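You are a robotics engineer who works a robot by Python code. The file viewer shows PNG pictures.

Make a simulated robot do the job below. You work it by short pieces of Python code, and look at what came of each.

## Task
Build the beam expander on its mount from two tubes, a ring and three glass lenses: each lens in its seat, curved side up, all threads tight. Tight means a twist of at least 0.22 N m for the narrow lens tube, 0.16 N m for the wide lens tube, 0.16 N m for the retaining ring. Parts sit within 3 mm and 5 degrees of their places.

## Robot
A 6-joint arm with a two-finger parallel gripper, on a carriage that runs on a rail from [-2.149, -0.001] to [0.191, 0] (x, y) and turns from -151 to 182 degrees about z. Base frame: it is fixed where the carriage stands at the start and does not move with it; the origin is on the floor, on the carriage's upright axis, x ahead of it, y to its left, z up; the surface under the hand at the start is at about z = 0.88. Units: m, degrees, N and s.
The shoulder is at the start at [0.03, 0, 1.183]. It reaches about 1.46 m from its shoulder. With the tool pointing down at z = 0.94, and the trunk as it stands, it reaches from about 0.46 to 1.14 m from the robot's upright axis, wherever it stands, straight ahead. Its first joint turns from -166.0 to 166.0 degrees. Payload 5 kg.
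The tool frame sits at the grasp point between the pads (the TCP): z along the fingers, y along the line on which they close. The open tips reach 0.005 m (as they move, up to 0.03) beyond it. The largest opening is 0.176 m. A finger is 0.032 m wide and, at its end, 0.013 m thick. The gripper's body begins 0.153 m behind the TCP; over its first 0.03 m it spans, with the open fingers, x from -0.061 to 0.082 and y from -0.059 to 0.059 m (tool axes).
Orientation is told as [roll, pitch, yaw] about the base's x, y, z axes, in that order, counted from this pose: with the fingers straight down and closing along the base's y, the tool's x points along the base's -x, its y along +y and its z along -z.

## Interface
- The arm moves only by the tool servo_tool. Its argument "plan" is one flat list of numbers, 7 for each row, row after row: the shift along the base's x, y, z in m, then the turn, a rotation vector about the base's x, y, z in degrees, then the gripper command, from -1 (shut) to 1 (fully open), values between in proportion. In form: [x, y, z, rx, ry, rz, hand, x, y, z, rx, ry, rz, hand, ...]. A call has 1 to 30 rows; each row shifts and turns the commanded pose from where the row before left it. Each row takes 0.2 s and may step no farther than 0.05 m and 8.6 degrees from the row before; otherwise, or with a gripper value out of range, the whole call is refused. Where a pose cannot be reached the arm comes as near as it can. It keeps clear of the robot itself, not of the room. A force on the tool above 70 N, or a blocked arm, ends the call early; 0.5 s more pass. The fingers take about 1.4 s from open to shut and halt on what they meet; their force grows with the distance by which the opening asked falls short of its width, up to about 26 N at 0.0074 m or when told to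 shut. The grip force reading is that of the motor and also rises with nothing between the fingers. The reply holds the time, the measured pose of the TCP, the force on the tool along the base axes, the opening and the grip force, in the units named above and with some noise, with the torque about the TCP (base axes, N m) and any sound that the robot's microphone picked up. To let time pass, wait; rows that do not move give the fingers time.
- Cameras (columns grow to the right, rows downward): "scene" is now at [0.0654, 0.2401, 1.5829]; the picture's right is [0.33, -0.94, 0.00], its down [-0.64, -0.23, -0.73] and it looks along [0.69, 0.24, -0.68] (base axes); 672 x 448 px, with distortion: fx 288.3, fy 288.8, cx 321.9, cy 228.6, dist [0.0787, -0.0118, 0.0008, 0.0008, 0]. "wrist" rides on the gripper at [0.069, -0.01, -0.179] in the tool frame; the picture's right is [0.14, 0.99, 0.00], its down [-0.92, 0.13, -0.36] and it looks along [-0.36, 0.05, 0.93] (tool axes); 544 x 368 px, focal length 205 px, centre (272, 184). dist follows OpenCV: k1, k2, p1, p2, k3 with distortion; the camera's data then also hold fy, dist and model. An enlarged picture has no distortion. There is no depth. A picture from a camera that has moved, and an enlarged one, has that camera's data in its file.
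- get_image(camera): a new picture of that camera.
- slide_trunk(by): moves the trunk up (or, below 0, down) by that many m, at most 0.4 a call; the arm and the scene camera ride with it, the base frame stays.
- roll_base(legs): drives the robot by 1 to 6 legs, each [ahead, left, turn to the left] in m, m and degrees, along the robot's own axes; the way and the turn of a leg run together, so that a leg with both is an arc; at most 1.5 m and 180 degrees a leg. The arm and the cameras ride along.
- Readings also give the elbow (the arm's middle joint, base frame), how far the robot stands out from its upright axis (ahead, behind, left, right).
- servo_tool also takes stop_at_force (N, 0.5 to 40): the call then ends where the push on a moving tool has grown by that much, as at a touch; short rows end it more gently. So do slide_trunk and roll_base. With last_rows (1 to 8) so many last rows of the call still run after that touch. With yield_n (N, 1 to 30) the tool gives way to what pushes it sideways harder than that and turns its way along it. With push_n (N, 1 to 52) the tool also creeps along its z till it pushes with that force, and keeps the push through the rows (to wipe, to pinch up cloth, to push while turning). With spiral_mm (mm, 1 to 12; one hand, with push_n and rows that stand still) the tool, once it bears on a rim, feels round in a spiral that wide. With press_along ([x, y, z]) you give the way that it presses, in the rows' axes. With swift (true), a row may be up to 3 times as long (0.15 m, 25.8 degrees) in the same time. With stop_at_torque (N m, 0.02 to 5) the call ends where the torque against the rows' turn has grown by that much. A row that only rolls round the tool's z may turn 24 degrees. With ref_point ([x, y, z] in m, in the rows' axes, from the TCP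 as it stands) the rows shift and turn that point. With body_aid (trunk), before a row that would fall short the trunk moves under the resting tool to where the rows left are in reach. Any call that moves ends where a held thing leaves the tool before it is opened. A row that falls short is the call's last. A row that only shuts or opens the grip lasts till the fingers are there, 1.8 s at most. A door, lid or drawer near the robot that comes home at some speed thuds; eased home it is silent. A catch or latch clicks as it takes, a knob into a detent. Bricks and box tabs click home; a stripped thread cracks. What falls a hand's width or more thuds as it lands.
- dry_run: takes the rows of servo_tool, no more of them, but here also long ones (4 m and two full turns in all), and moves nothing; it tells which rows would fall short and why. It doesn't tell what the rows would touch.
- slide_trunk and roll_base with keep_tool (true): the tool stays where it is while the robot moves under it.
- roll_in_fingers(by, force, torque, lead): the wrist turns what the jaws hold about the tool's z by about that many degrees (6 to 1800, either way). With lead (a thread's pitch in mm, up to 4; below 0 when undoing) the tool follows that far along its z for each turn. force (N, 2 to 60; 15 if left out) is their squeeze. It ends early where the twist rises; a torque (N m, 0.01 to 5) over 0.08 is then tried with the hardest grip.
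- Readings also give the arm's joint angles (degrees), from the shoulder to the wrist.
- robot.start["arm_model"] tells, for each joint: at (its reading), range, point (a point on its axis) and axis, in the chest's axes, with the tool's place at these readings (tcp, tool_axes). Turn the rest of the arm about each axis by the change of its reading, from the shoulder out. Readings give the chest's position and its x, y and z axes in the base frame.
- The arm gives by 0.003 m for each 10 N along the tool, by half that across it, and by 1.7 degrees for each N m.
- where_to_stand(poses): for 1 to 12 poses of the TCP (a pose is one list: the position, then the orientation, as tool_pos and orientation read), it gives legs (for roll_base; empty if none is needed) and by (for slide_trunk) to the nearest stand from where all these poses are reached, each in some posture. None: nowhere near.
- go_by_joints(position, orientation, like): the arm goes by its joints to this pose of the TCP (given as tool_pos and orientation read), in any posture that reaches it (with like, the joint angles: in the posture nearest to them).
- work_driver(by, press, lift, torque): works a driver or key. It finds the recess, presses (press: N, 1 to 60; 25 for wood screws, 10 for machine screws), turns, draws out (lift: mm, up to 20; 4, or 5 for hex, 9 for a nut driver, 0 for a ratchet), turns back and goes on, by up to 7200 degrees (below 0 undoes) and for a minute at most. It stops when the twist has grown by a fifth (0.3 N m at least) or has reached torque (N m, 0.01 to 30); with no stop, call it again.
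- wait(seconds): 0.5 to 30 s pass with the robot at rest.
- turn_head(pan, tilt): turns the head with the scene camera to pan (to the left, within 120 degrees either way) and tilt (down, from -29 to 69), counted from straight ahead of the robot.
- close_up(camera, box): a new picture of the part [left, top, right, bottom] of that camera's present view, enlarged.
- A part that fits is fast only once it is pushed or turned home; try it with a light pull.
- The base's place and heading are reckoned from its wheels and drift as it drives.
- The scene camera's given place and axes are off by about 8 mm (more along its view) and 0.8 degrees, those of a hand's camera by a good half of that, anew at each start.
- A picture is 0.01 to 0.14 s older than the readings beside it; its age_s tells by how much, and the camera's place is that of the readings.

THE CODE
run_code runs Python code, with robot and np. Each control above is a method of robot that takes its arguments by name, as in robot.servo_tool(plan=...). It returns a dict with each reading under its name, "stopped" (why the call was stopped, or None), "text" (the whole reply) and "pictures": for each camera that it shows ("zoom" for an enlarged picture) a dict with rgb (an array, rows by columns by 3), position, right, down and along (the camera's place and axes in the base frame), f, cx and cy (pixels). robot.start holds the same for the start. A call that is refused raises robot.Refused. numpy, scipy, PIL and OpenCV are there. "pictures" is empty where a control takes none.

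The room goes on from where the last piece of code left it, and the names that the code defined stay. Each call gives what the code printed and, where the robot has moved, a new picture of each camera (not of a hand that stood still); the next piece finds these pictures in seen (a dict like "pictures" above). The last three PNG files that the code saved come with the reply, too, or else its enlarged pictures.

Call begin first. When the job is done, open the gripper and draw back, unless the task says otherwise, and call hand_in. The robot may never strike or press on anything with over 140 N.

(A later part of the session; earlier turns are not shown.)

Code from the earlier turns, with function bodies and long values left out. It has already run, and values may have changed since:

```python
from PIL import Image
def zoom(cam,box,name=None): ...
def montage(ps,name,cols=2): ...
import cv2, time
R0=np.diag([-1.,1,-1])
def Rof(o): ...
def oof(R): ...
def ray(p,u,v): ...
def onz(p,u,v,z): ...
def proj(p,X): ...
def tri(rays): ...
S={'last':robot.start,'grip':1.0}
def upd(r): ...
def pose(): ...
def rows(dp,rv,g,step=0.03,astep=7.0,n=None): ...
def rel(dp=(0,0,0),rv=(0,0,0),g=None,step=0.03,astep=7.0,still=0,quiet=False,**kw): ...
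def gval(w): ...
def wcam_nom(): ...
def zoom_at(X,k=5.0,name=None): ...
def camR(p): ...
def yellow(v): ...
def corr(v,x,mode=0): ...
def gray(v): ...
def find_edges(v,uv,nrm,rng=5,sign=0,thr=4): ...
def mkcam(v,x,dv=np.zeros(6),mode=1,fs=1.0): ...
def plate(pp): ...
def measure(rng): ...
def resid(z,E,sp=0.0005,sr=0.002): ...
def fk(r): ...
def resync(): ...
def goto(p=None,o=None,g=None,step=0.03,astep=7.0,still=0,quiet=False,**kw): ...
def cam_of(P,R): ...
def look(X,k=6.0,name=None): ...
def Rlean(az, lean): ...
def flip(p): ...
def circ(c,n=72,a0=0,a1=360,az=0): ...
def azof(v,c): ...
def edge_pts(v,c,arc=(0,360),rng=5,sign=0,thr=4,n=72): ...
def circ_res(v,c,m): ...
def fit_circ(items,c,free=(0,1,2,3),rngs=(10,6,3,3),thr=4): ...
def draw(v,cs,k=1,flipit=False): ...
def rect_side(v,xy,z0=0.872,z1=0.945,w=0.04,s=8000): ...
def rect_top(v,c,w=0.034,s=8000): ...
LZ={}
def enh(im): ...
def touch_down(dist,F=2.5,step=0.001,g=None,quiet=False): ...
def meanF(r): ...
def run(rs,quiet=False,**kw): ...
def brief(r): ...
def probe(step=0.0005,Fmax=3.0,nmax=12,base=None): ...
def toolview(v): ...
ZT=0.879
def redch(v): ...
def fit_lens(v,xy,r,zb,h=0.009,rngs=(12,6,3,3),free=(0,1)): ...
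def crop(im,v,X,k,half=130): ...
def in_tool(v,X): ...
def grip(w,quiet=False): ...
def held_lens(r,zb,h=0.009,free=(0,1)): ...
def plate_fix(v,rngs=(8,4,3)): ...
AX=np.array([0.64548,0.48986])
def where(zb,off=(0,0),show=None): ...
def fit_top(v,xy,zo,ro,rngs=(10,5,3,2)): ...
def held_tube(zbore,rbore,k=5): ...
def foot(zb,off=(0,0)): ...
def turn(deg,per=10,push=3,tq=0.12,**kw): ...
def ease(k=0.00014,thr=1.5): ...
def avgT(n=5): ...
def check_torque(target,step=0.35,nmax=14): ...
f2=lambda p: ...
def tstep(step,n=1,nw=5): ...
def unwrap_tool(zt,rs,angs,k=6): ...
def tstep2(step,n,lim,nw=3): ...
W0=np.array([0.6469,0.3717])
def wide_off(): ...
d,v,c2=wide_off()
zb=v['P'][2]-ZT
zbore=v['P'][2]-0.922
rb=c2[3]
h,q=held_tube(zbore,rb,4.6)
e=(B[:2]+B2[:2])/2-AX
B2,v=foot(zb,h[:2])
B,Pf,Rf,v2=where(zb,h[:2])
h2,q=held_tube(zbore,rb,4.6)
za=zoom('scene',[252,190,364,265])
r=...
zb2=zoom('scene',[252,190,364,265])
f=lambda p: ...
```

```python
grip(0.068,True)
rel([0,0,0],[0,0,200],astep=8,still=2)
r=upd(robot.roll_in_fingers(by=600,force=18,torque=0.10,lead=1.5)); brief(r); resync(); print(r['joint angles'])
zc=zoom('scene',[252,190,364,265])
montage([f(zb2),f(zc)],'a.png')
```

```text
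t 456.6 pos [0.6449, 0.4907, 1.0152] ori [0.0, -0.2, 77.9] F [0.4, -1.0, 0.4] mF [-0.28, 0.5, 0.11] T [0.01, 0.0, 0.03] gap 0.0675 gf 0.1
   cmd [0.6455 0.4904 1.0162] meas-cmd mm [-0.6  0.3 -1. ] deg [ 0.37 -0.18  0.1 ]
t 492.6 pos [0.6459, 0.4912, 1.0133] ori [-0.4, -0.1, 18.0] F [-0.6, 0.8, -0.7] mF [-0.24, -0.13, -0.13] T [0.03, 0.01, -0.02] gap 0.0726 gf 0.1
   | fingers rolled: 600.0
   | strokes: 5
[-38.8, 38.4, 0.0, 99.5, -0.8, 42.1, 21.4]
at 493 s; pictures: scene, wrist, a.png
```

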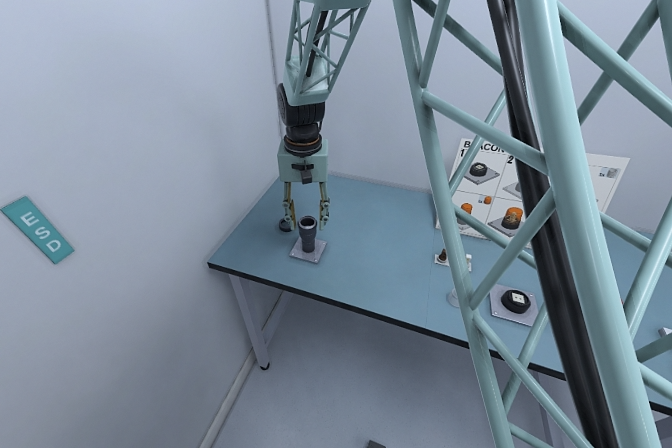

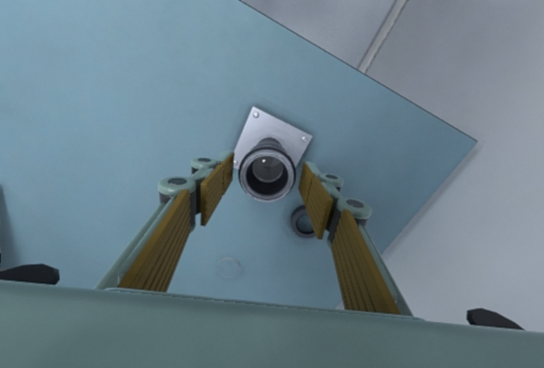

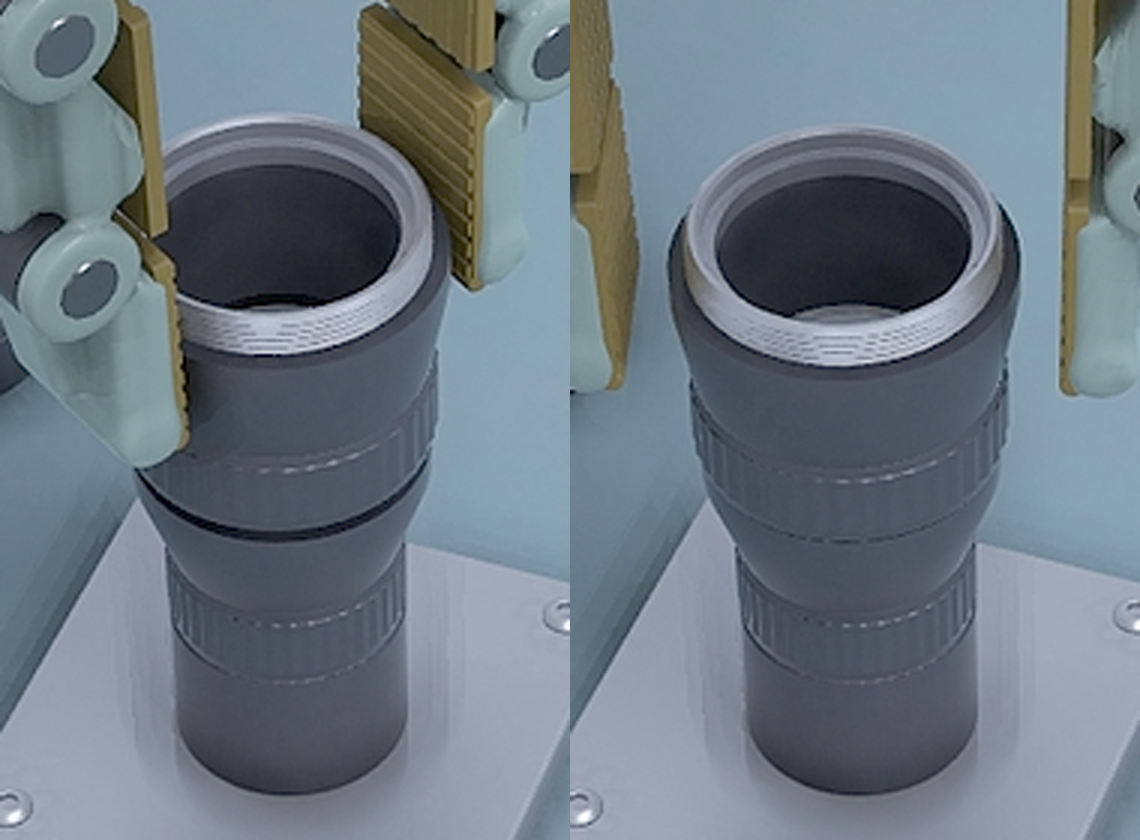

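```python
rel([0,0,0],[0,0,140],astep=8,still=2,quiet=True)
grip(0,True); ease()
def tighten(target,lim,maxdeg=270):
    hist=[];tot=0
    while tot<maxdeg:
        last=hist[-1][1] if hist else 0
        st_=15 if (last<0.07 and hist) else 10
        r=upd(robot.servo_tool(plan=[0,0,0,0,0,-st_/5,S['grip']]*5,stop_at_torque=lim)); resync(); tot+=st_
        t=r['ft_torque'][2]; hist.append((tot,t)); ex=[l for l in r['text'].split('\n') if any(w in l for w in('sound','hear','crack','click','stop'))]
        print(tot,'yaw',r['orientation'][2],'Tz',t,'F',r['force'],ex)
        if r['stopped'] or ex: break
        if np.linalg.norm(r['force'][:2])>4: ease()
        if r['force'][2]<-3.5: rel([0,0,-0.0006],quiet=True)
        hh=np.array([x for x in hist[-5:]])
        est=np.polyval(np.polyfit(hh[:,0],hh[:,1],1),tot) if len(hh)>=3 else t
        if est>=target or t>target+0.05: print('est',est); break
    return hist
hw=tighten(0.245,0.36)
```

```text
F [ 0.39 -0.32 -0.05] [0.01, 0.01, 0.01]
10 yaw 147.9 Tz 0.05 F [-0.4, -0.3, -0.7] []
25 yaw 133.3 Tz 0.03 F [0.2, 0.4, 0.4] []
40 yaw 118.3 Tz 0.05 F [-1.8, -1.1, 1.0] []
55 yaw 103.2 Tz -0.04 F [-0.1, 1.0, -0.3] []
70 yaw 88.2 Tz 0.06 F [-0.1, 0.0, -0.2] []
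85 yaw 73.2 Tz 0.01 F [0.7, -1.2, -0.9] []
100 yaw 58.2 Tz -0.01 F [0.0, 0.4, 0.1] []
115 yaw 43.2 Tz 0.02 F [0.2, -0.6, -1.0] []
130 yaw 28.0 Tz 0.02 F [-0.1, -0.3, 0.5] []
145 yaw 13.0 Tz 0.01 F [-0.1, -0.6, -0.5] []
160 yaw -2.0 Tz 0.14 F [0.0, 0.3, 0.1] []
170 yaw -11.5 Tz 0.22 F [-0.7, -0.4, -0.5] []
180 yaw -21.3 Tz 0.24 F [0.0, 0.6, 0.3] []
190 yaw -31.6 Tz 0.12 F [-0.1, 0.0, -0.2] []
200 yaw -41.5 Tz 0.17 F [-0.6, -1.3, -0.6] []
210 yaw -51.1 Tz 0.39 F [-0.5, -1.8, 1.0] []
est 0.28199999999999975
at 523 s; pictures: scene, wrist
```

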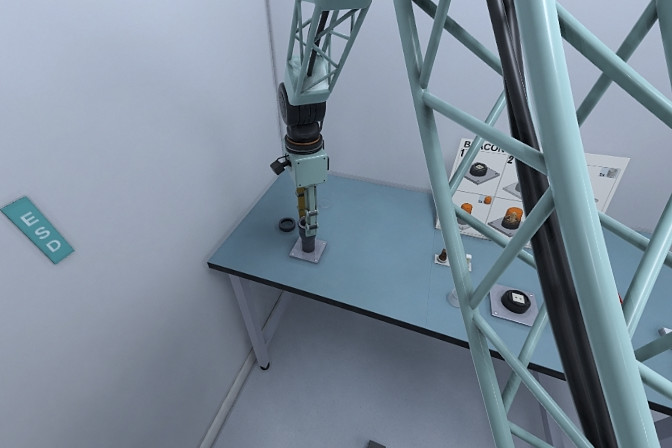

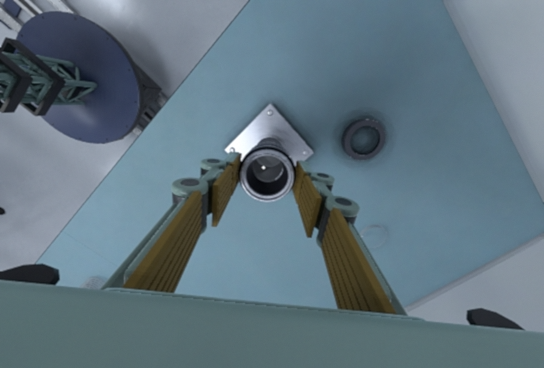

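```python
r=grip(0.074)
rel([0,0,0.035],step=0.01,quiet=True); resync()
goto([AX[0],AX[1],1.08],[0,0,0],quiet=True)
r=upd(robot.wait(seconds=0.5)); print(r['orientation'])
goto([AX[0]+0.069,AX[1]+0.005,1.08],still=3,quiet=True); va=look([*AX,1.0],5)
BL=LZ['big'][:2]
goto([BL[0],BL[1],1.08],g=gval(0.059),quiet=True)
zs=zoom('scene',[252,190,364,265])
goto([BL[0],BL[1],0.94],step=0.02,still=3)
v=look([*BL,0.884],5.5); p=fit_lens(v,BL,0.0232,ZT,free=(0,1,2,3)); print(p,v['P'],oof(v['R'])); p=p[0]
montage([va,draw(v,[(p[0],p[1],ZT,p[2]),(p[0],p[1],ZT+p[3],p[2])]),zs],'a.png')
```

```text
t 525.4 pos [0.6455, 0.4901, 1.0118] ori [-0.5, 0.0, -52.1] F [-0.7, 0.7, -1.1] mF [0.06, -0.04, -0.1] T [0.02, 0.03, 0.04] gap 0.0736 gf 0.1
   cmd [0.6459 0.4903 1.0132] meas-cmd mm [-0.4 -0.2 -1.4] deg [ 0. -0. -1.]
[-0.1, -0.2, -0.2]
t 534.1 pos [0.8896, 0.5191, 0.9408] ori [0.0, -0.2, -0.1] F [-1.3, 0.7, 0.5] mF [-0.27, -0.07, -0.74] T [-0.02, 0.01, -0.01] gap 0.0586 gf 0.1
   cmd [0.8883 0.5197 0.94  ] meas-cmd mm [ 1.3 -0.6  0.8] deg [-0.  -0.2 -0.1]
(array([0.8899, 0.519 , 0.0236, 0.009 ]), 0.09, 50, 40) [0.8895 0.5193 0.9409] [-0.0106 -0.2187 -0.069 ]
at 534 s; pictures: scene, wrist, a.png
```

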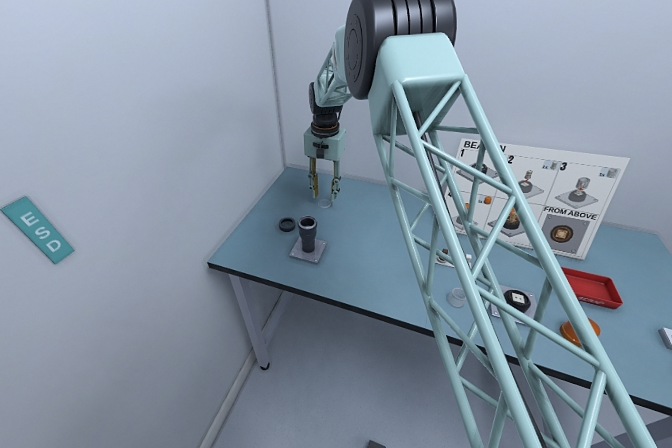

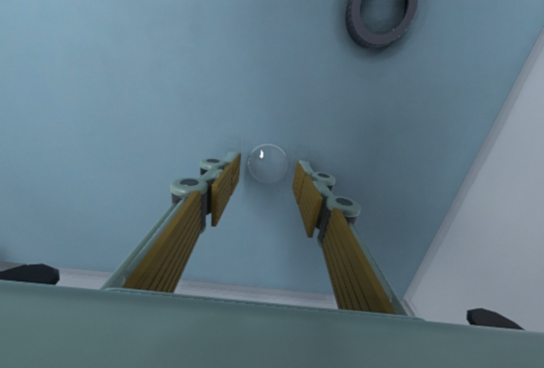

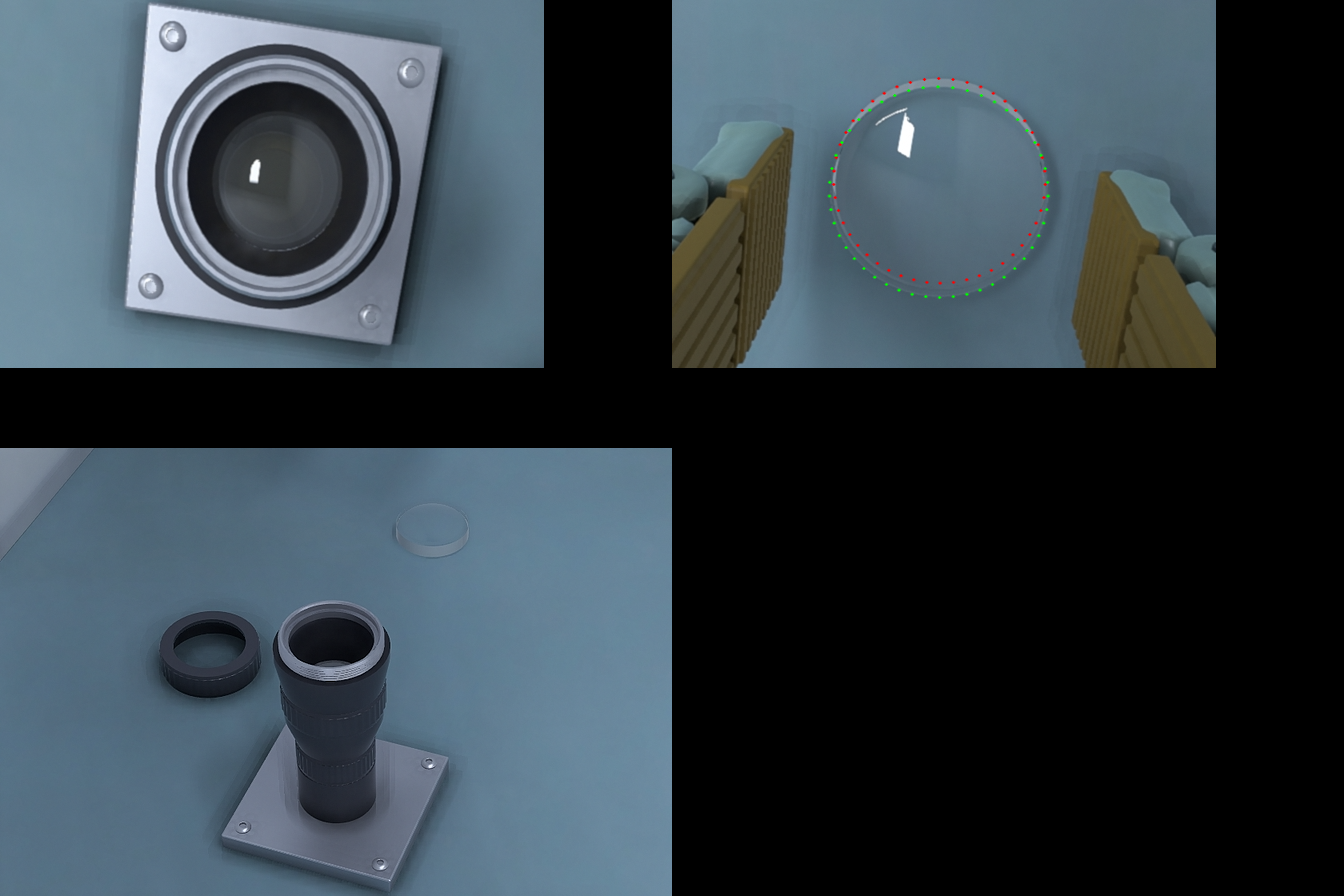

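```python
rel([p[0]-v['P'][0],p[1]-v['P'][1],0.9140-v['P'][2]],step=0.008,still=3)
def lens_off(p,r_):
    v=look([p[0],p[1],0.884],5.5); p=fit_lens(v,p[:2],r_,ZT)[0]; print(p,v['P'],oof(v['R']),in_tool(v,[p[0],p[1],ZT])*1000); return p,v
p,v=lens_off(p,0.0235)
d=np.r_[p[:2]-v['P'][:2],0.9140-v['P'][2]]
if np.abs(d).max()>0.0008:
    rel(d*0.9,still=3,quiet=True); p,v=lens_off(p,0.0235)
zb=v['P'][2]-ZT
if 0.033<zb<0.0362:
    grip(0.051,True); grip(0.041)
    rel([0,0,0.01],step=0.005,quiet=True); rel([0,0,0.15],step=0.02,still=2)
    ph,q=held_lens(0.0235,zb); print(ph[0]*1000,ph[1:]); off=(-ph[0][0],ph[0][1])
    Image.fromarray(draw(q,[(ph[0][0],ph[0][1],-zb,0.0235),(ph[0][0],ph[0][1],-zb+0.009,0.0235)],2)).save('a.png')
```

```text
t 535.6 pos [0.8888, 0.5183, 0.9138] ori [0.0, -0.2, -0.1] F [-0.3, 0.4, -0.5] mF [-0.03, 0.14, -0.24] T [-0.01, -0.01, 0.01] gap 0.0586 gf 0.1
   cmd [0.8886 0.5195 0.9131] meas-cmd mm [ 0.2 -1.2  0.7] deg [-0.  -0.2 -0.1]
[0.8888 0.5194 0.0235 0.009 ] [0.8892 0.5187 0.9142] [-0.0195 -0.216  -0.1398] [ 0.5343  0.708  35.2099]
t 538.6 pos [0.8888, 0.5183, 0.9139] ori [0.0, -0.2, -0.1] F [0.0, -0.4, -1.0] mF [0.02, 0.16, 0.42] T [-0.02, 0.01, -0.05] gap 0.0461 gf 14.5
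   cmd [0.8886 0.5195 0.9131] meas-cmd mm [ 0.2 -1.2  0.8] deg [-0.  -0.2 -0.1]
t 541.6 pos [0.8887, 0.5188, 1.0739] ori [0.0, -0.1, -0.1] F [-0.7, 0.8, -1.3] mF [-0.17, -0.02, 0.66] T [-0.03, -0.03, -0.01] gap 0.0461 gf 15.1
   cmd [0.8886 0.5195 1.0731] meas-cmd mm [ 0.1 -0.7  0.8] deg [-0.  -0.1 -0.1]
[-0.4435 -0.1709 23.5     9.    ] (0.3, 50, 40)
at 542 s; pictures: scene, wrist, a.png
```

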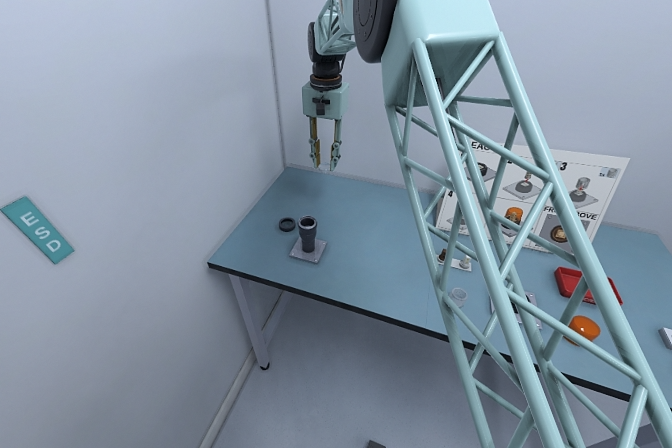

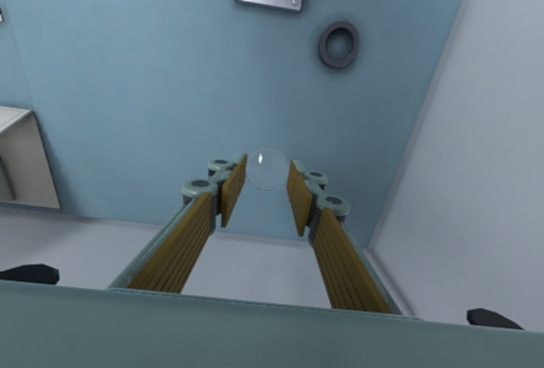

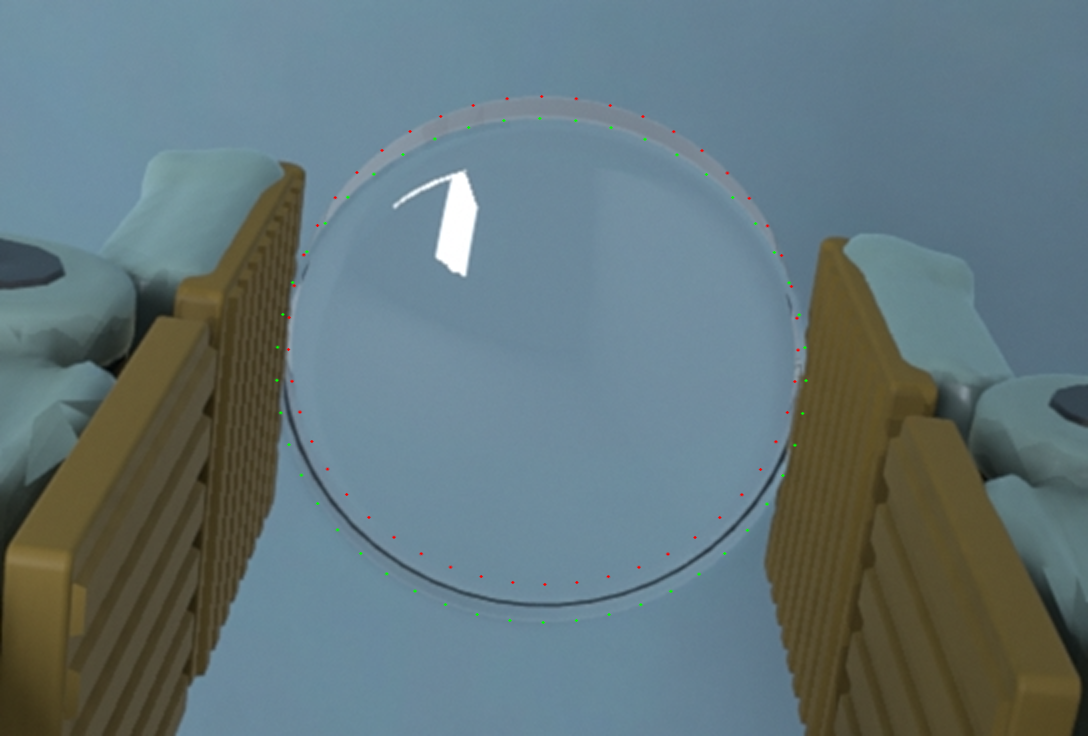

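```python
goto([AX[0],AX[1],1.073],step=0.02,quiet=True)
goto([AX[0],AX[1],1.052],step=0.006,still=3,quiet=True)
B,Pf,Rf,v2=where(zb,off); B2,v=foot(zb,off)
e=(B[:2]+B2[:2])/2-AX
rel([-e[0],-e[1],1.0105-B[2]],step=0.003,still=3)
B,Pf,Rf,v2=where(zb,off); B2,v=foot(zb,off)
ph,q=held_lens(0.0235,zb); print(ph[0]*1000,ph[1:])
v=look([*AX,1.01],5)
Image.fromarray(cv2.resize(v['rgb'],None,fx=2,fy=2,interpolation=cv2.INTER_CUBIC)).save('a.png')
```

```text
TCP read [0.6463 0.4891 1.0543] plate [0.6461 0.4886 1.054 ] ori [-0.08 -0.18 -0.17] [40, 29, 0, 29] 0.12 | part bottom err mm [ 0.31 -1.5 ] z 1.0187
   by foot: part bottom err mm [ 0.35 -1.45] (0.04, 72)
t 547.3 pos [0.6463, 0.4911, 1.0457] ori [0.0, -0.1, -0.2] F [0.6, 0.2, 0.4] mF [-0.16, -0.09, -0.66] T [0.05, -0.02, 0.0] gap 0.0461 gf 14.7
   cmd [0.6451 0.4913 1.0438] meas-cmd mm [ 1.2 -0.2  1.9] deg [-0.  -0.1 -0.2]
TCP read [0.6456 0.4909 1.0458] plate [0.6457 0.4904 1.0454] ori [ 0.02 -0.16 -0.17] [40, 28, 0, 28] 0.13 | part bottom err mm [-0.14  0.34] z 1.0102
   by foot: part bottom err mm [-0.1   0.39] (0.05, 72)
[-0.4311 -0.149  23.5     9.    ] (0.22, 22, 40)
at 547 s; pictures: scene, wrist, a.png
```

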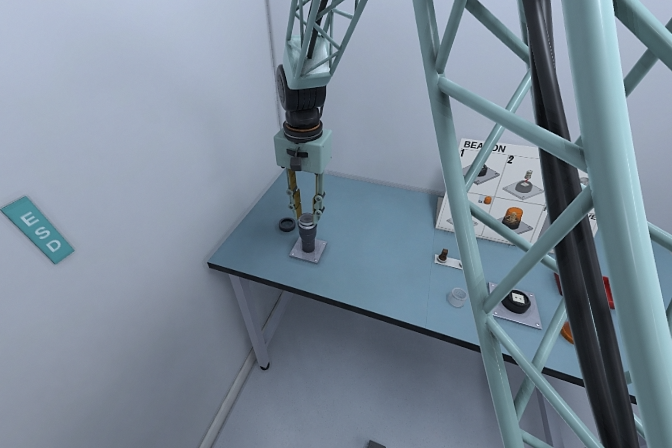

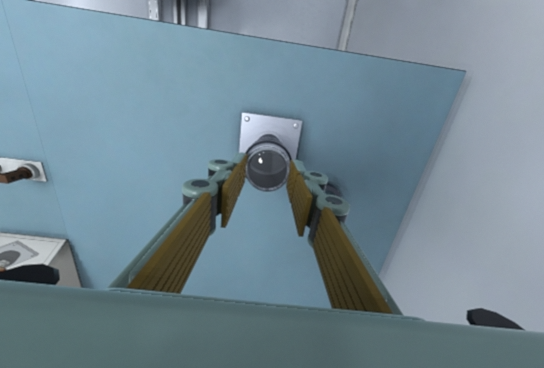

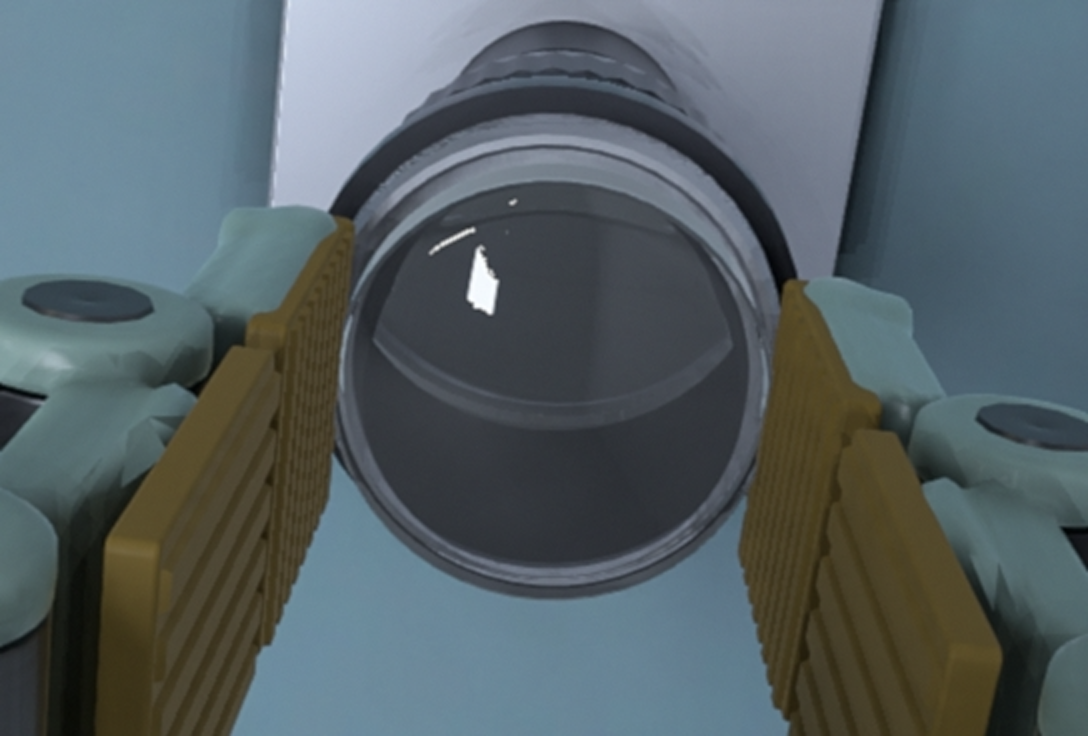

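```python
rel([0.0001,-0.0003,-0.002],step=0.001,still=3)
B,Pf,Rf,v2=where(zb,off)
if np.linalg.norm(B[:2]-AX)<0.00055:
    r=touch_down(0.010,2.5,0.0008)
    r=upd(robot.wait(seconds=0.6)); brief(r)
    B,Pf,Rf,v2=where(zb,off)
v=look([*AX,1.01],5)
Image.fromarray(cv2.resize(v['rgb'],None,fx=2,fy=2,interpolation=cv2.INTER_CUBIC)).save('a.png')
```

```text
t 548.6 pos [0.6456, 0.491, 1.0438] ori [-0.1, -0.1, -0.2] F [-0.5, 0.1, -0.9] mF [-0.67, 0.49, -0.43] T [0.02, 0.05, -0.01] gap 0.0461 gf 14.5
   cmd [0.6452 0.491  1.0418] meas-cmd mm [ 0.4 -0.   2. ] deg [-0.1 -0.1 -0.2]
TCP read [0.6462 0.4913 1.044 ] plate [0.6458 0.4907 1.0439] ori [-0.11 -0.12 -0.18] [40, 28, 1, 28] 0.11 | part bottom err mm [-0.08  0.58] z 1.0087
at 549 s; pictures: scene, wrist, a.png
```

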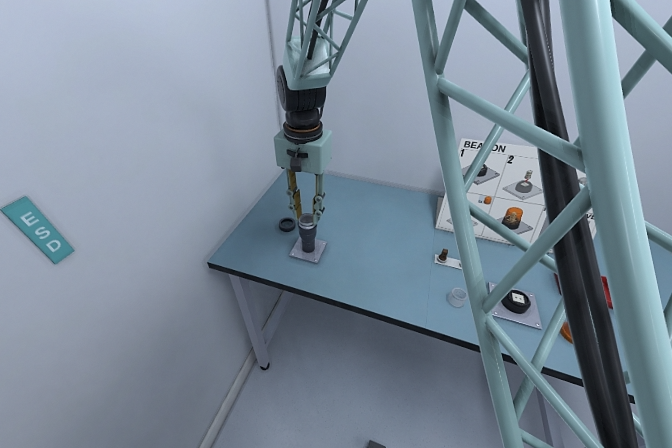

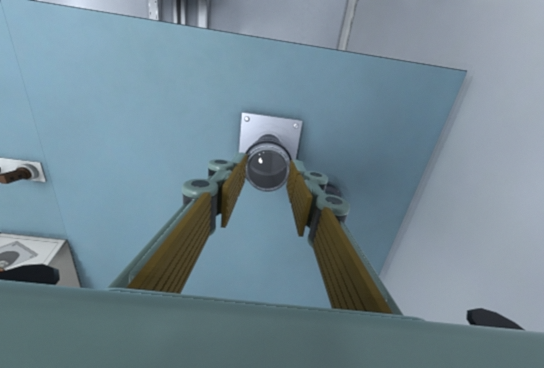

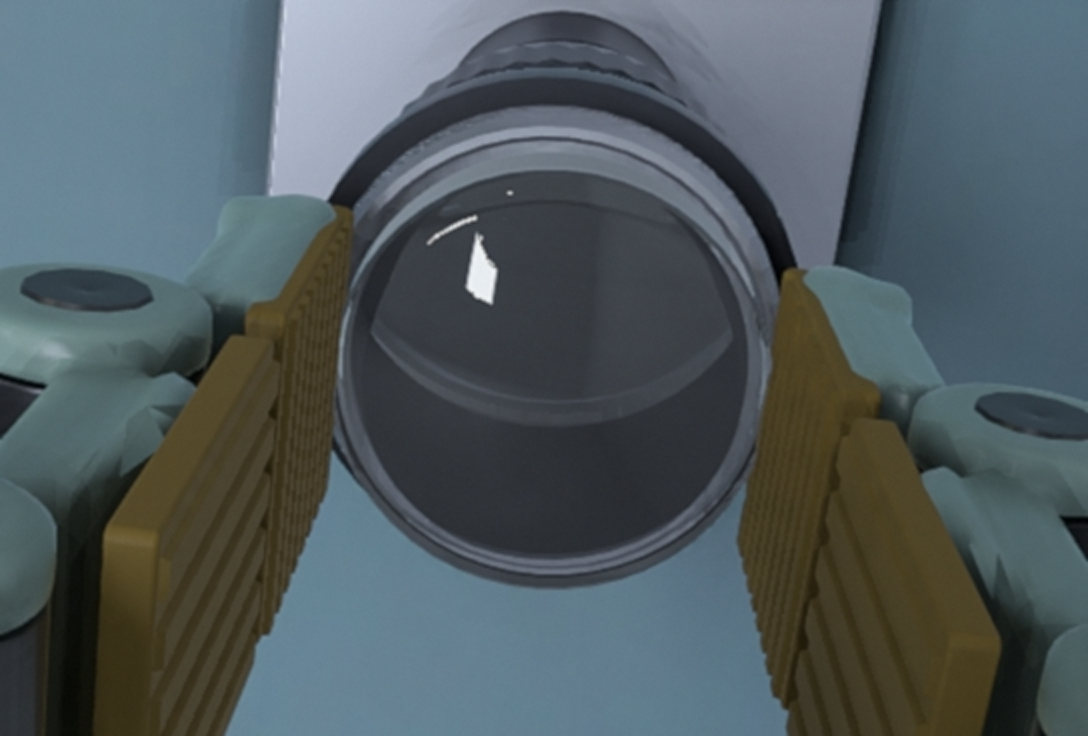

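```python
for i in range(4):
    e=B[:2]-AX
    rel([-e[0],-e[1],0],still=3,quiet=True)
    B,Pf,Rf,v2=where(zb,off)
    if np.linalg.norm(B[:2]-AX)<0.00045: break
if np.linalg.norm(B[:2]-AX)<0.00045:
    r=touch_down(0.010,2.5,0.0008)
    r=upd(robot.wait(seconds=0.6)); brief(r)
    B,Pf,Rf,v2=where(zb,off)
v=look([*AX,1.01],5)
Image.fromarray(cv2.resize(v['rgb'],None,fx=2,fy=2,interpolation=cv2.INTER_CUBIC)).save('a.png')
```

```text
TCP read [0.6455 0.4901 1.0432] plate [0.6461 0.4892 1.0435] ori [-0.04 -0.14 -0.18] [40, 28, 0, 28] 0.13 | part bottom err mm [ 0.31 -0.87] z 1.0083
TCP read [0.6461 0.4904 1.043 ] plate [0.6457 0.4902 1.0435] ori [-0.04 -0.17 -0.17] [40, 28, 4, 28] 0.13 | part bottom err mm [-0.09  0.17] z 1.0083
t 553.0 pos [0.6457, 0.4901, 1.0362] ori [-0.1, -0.1, -0.2] F [-0.1, 0.7, 0.0] mF None T [0.01, 0.01, 0.01] gap 0.0461 gf 15.1
   | stopped in row 10: the force on the tool changed by as much as was asked; the commanded pose now lies on the row's line, as far along as the tool got
   cmd [0.645  0.4913 1.0362] meas-cmd mm [ 0.7 -1.2  0. ] deg [-0.1 -0.1 -0.2]
t 553.6 pos [0.6457, 0.4901, 1.0362] ori [-0.1, -0.1, -0.2] F [0.5, -0.4, 0.3] mF [0.25, 0.27, -0.08] T [-0.02, 0.03, 0.0] gap 0.0461 gf 14.9
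TCP read [0.646  0.4908 1.037 ] plate [0.6458 0.4902 1.0376] ori [-0.04 -0.14 -0.22] [40, 27, 2, 27] 0.13 | part bottom err mm [0.01 0.13] z 1.0024
at 554 s; pictures: scene, wrist, a.png
```

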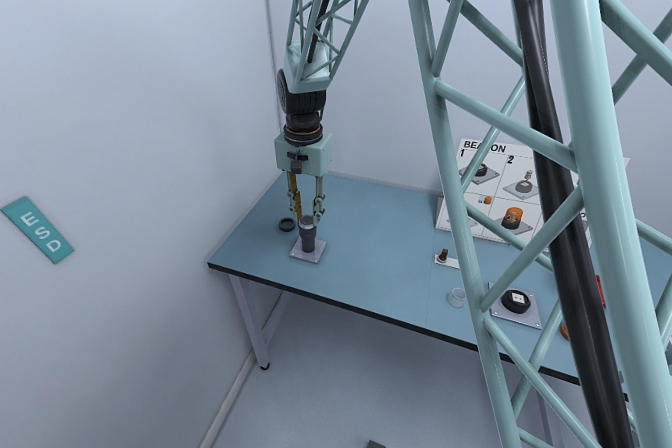

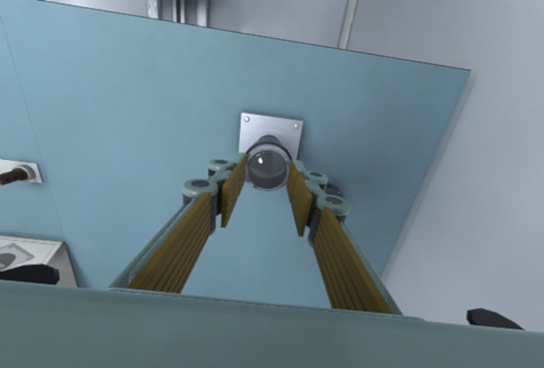

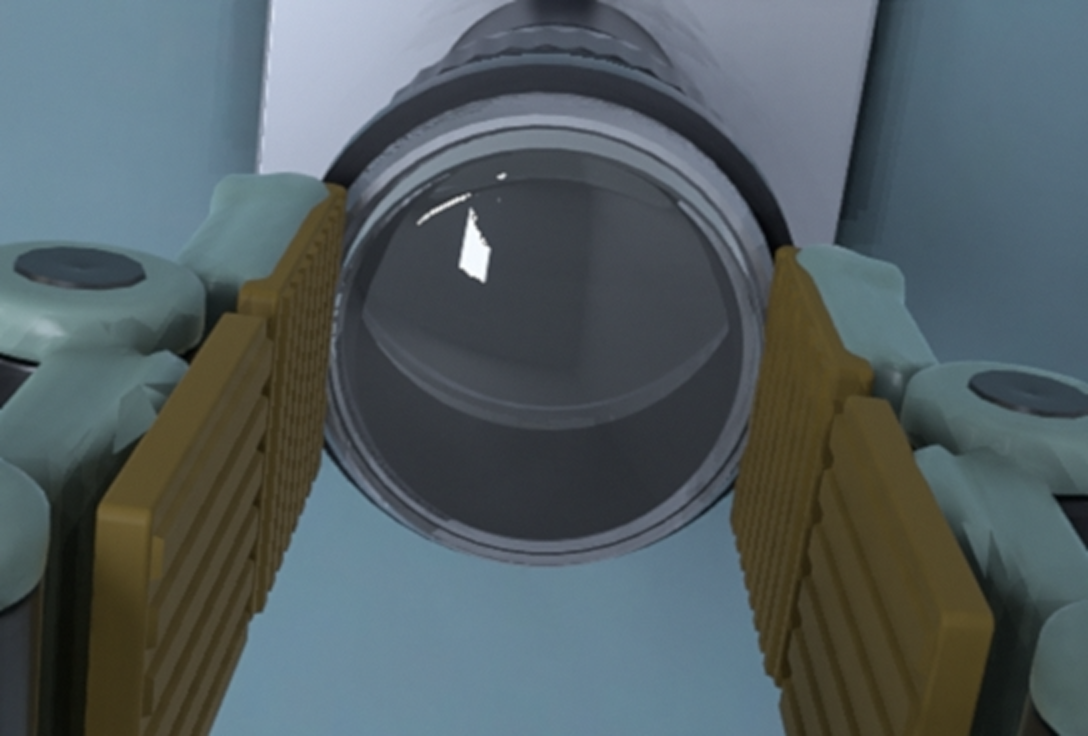

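```python
grip(0.057,True)
rel([0,0,0.012],step=0.004,quiet=True); goto([0.64,0.4899,1.085],g=gval(0.074),still=2,quiet=True)
v0=look([*AX,1.005],5.5)
RG=np.array([0.7264,0.6041])
goto([RG[0],RG[1],1.085],[0,0,55],quiet=True)
zs=zoom('scene',[252,190,364,265])
goto([RG[0],RG[1],0.95],step=0.015,still=3)
def ring_off():
    v=look([*RG,0.89],4.6)
    c2=fit_circ([(v,(-50,50),-1)],(RG[0],RG[1],0.8943,0.0212),free=(0,1),rngs=(12,6,3,2),thr=2)
    c3=fit_circ([(v,(110,250),1)],(RG[0],RG[1],0.8943,0.0212),free=(0,1),rngs=(12,6,3,2),thr=2)
    c4=fit_circ([(v,(-50,50),-1),(v,(110,250),1)],c3[0],free=(0,1,3),rngs=(4,3,2),thr=2)
    print(v['P'],oof(v['R']),c2[0]*1000,c2[1:],c3[0]*1000,c3[1:],c4[0]*1000,c4[1:],'off base mm',((c4[0][:2]-v['P'][:2])*1000).round(2)); return c4[0][:2]-v['P'][:2],v,c4[0]
d,v,c4=ring_off()
montage([v0,zs,draw(v,[c4])],'a.png')
```

```text
t 561.2 pos [0.7274, 0.6044, 0.9515] ori [-0.2, 0.0, 54.9] F [-0.8, -0.1, 0.3] mF [0.44, -0.2, -0.72] T [0.0, -0.02, 0.0] gap 0.0733 gf 0.1
   cmd [0.7264 0.6041 0.95  ] meas-cmd mm [1.  0.3 1.5] deg [-0.11 -0.16 -0.1 ]
[0.7276 0.6036 0.9518] [-0.2405 -0.0189 54.9853] [729.4659 605.9134 894.3     21.2   ] (0.91, 36) [728.255  604.8996 894.3     21.2   ] (0.2, 72) [728.4862 605.2469 894.3     20.8574] (0.36, 103) off base mm [0.9 1.6]
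at 561 s; pictures: scene, wrist, a.png
```

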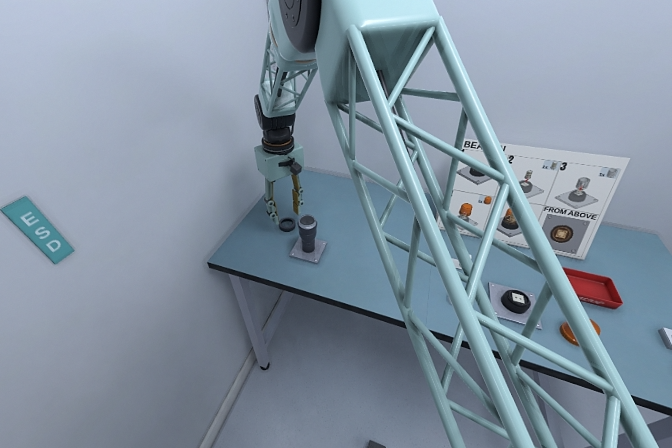

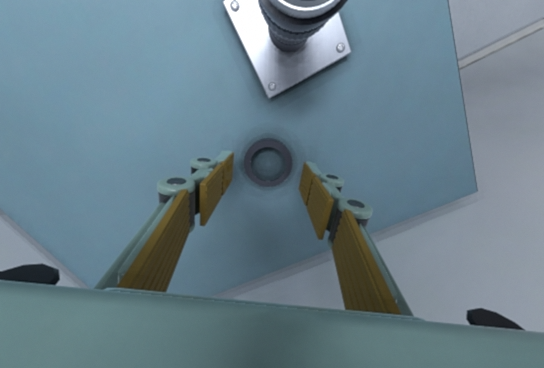

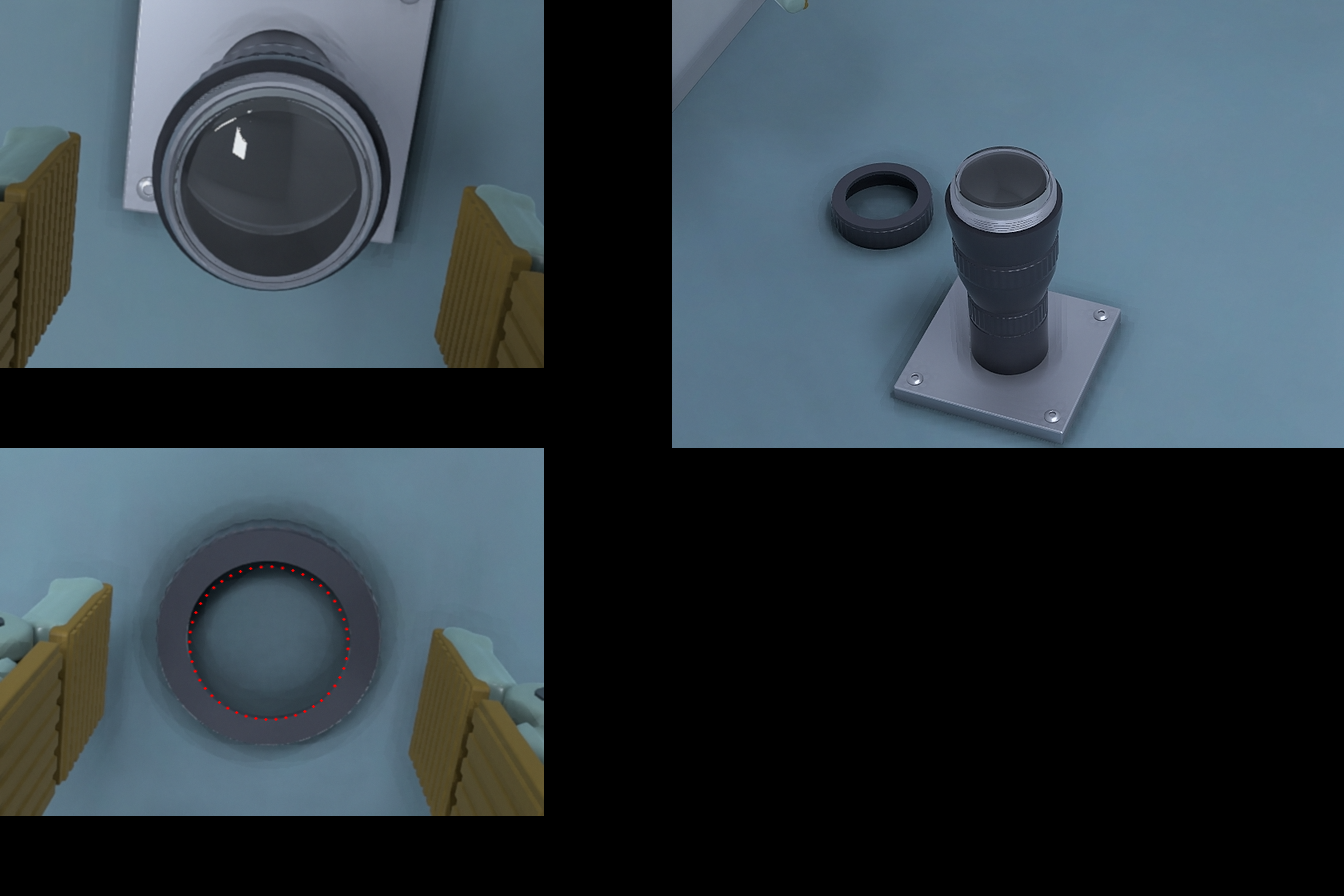

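```python
def ring_fit(v,xy,z):
    return fit_circ([(v,(-75,75),1),(v,(110,250),1)],(xy[0],xy[1],z,0.0213),free=(0,1,3),rngs=(10,5,3,2),thr=2)
def ring_off():
    v=look([*RG,0.89],4.6); c4=ring_fit(v,(0.7275,0.6045),0.8943)
    print(v['P'],oof(v['R']),c4[0]*1000,c4[1:],'off base mm',((c4[0][:2]-v['P'][:2])*1000).round(2)); return c4[0][:2]-v['P'][:2],v,c4[0]
d,v,c4=ring_off()
rel([d[0],d[1],0.9130-v['P'][2]],step=0.008,still=3)
d,v,c4=ring_off()
dd=np.r_[d,0.9130-v['P'][2]]
if np.abs(dd).max()>0.0007:
    rel(dd*0.85,still=3,quiet=True); d,v,c4=ring_off()
Image.fromarray(draw(v,[c4],2)).save('a.png')
```

```text
[0.7276 0.6036 0.9518] [-0.2405 -0.0189 54.9853] [728.1397 604.5318 894.3     21.5241] (0.09, 144) off base mm [0.56 0.89]
t 562.9 pos [0.7286, 0.6039, 0.9127] ori [-0.2, 0.0, 54.9] F [-0.1, -0.4, -0.9] mF [0.19, 0.09, -0.07] T [0.05, 0.0, -0.01] gap 0.0733 gf 0.0
   cmd [0.727  0.605  0.9112] meas-cmd mm [ 1.6 -1.1  1.5] deg [-0.11 -0.16 -0.1 ]
[0.7284 0.6037 0.9126] [-0.2285  0.0182 54.964 ] [728.4948 603.2055 894.3     21.5349] (0.05, 133) off base mm [ 0.05 -0.5 ]
at 563 s; pictures: scene, wrist, a.png
```

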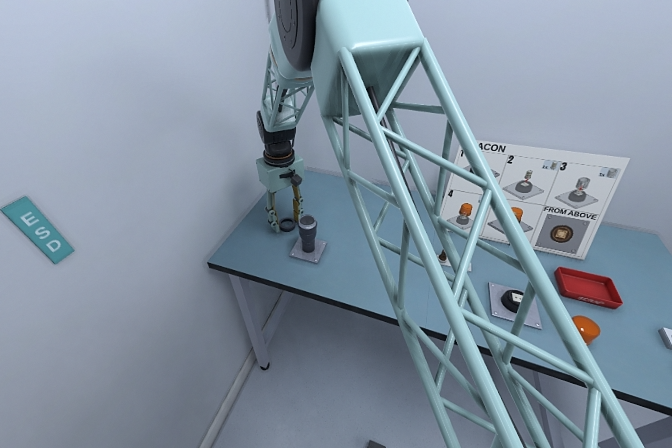

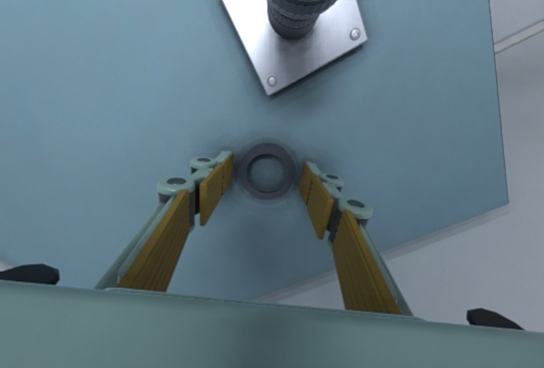

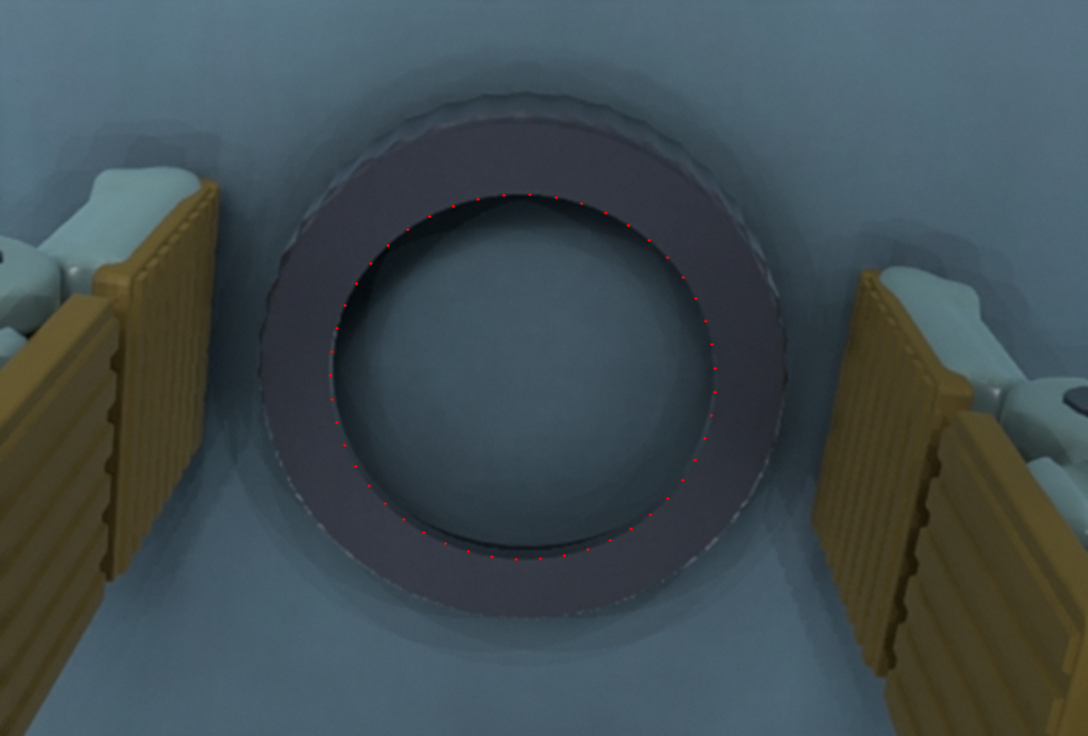

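```python
grip(0.064,True); grip(0.056,True); grip(0)
d,v,c4=ring_off(); zb=v['P'][2]-ZT; ztop=v['P'][2]-0.8943
rel([0,0,0.01],step=0.005,quiet=True); rel([0,0,0.16],step=0.02,still=2)
def held_ring():
    P,R=pose(); v=look(P+R@np.array([0,0,0.02]),4.6)
    q=cam_of(np.zeros(3),R0); q.update(rgb=v['rgb'],f=v['f'],cx=v['cx'],cy=v['cy'])
    c=fit_circ([(q,(-75,75),0)],(0,0,-ztop,0.02153),free=(0,1),rngs=(6,4,3,2),thr=2)
    print('held ring centre, tool mm',(R0@c[0][:3]*1000).round(2),c[1:]); return R0@c[0][:3],draw(q,[c[0]])
h,im1=held_ring()
goto([AX[0],AX[1],1.083],step=0.02,quiet=True)
goto([AX[0],AX[1],1.083],[0,0,178],still=1,quiet=True)
goto([AX[0],AX[1],1.056],step=0.006,still=3)
B,Pf,Rf,v2=where(zb,h[:2]); B2,v=foot(zb,h[:2])
montage([im1,v,v2],'a.png')
```

```text
t 567.0 pos [0.7286, 0.6039, 0.9127] ori [-0.2, -0.1, 54.9] F [-0.2, 0.1, 0.4] mF [0.05, -0.1, 0.21] T [-0.01, 0.01, 0.0] gap 0.0587 gf 24.6
   cmd [0.727  0.605  0.9112] meas-cmd mm [ 1.6 -1.1  1.5] deg [-0.03 -0.22 -0.1 ]
[0.7285 0.6038 0.9125] [-0.2216 -0.0365 54.9619] [728.4543 603.4083 894.3     21.5419] (0.07, 131) off base mm [-0.08 -0.37]
t 569.9 pos [0.7285, 0.6044, 1.0822] ori [0.0, 0.0, 54.9] F [-0.2, 0.3, -0.4] mF [-0.13, -0.24, 0.89] T [-0.04, 0.02, 0.02] gap 0.0587 gf 24.0
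   cmd [0.727  0.605  1.0812] meas-cmd mm [ 1.5 -0.6  1. ] deg [ 0.   0.  -0.1]
held ring centre, tool mm [ 0.53 -0.12 18.24] (0.11, 72)
t 577.8 pos [0.6469, 0.4899, 1.0568] ori [0.0, -0.1, 177.8] F [1.0, 0.1, 0.3] mF [0.12, -0.17, -0.78] T [0.01, 0.04, 0.01] gap 0.0587 gf 24.7
   cmd [0.6455 0.4899 1.056 ] meas-cmd mm [1.4 0.  0.8] deg [ 0.   0.1 -0.2]
TCP read [0.6474 0.4898 1.0564] plate [0.647  0.4887 1.0567] ori [ -0.03  -0.11 177.87] [1, 28, 40, 20] 0.25 | part bottom err mm [ 1.94 -0.99] z 1.0231
   by foot: part bottom err mm [ 1.55 -1.01] (0.06, 72)
at 578 s; pictures: scene, wrist, a.png
```

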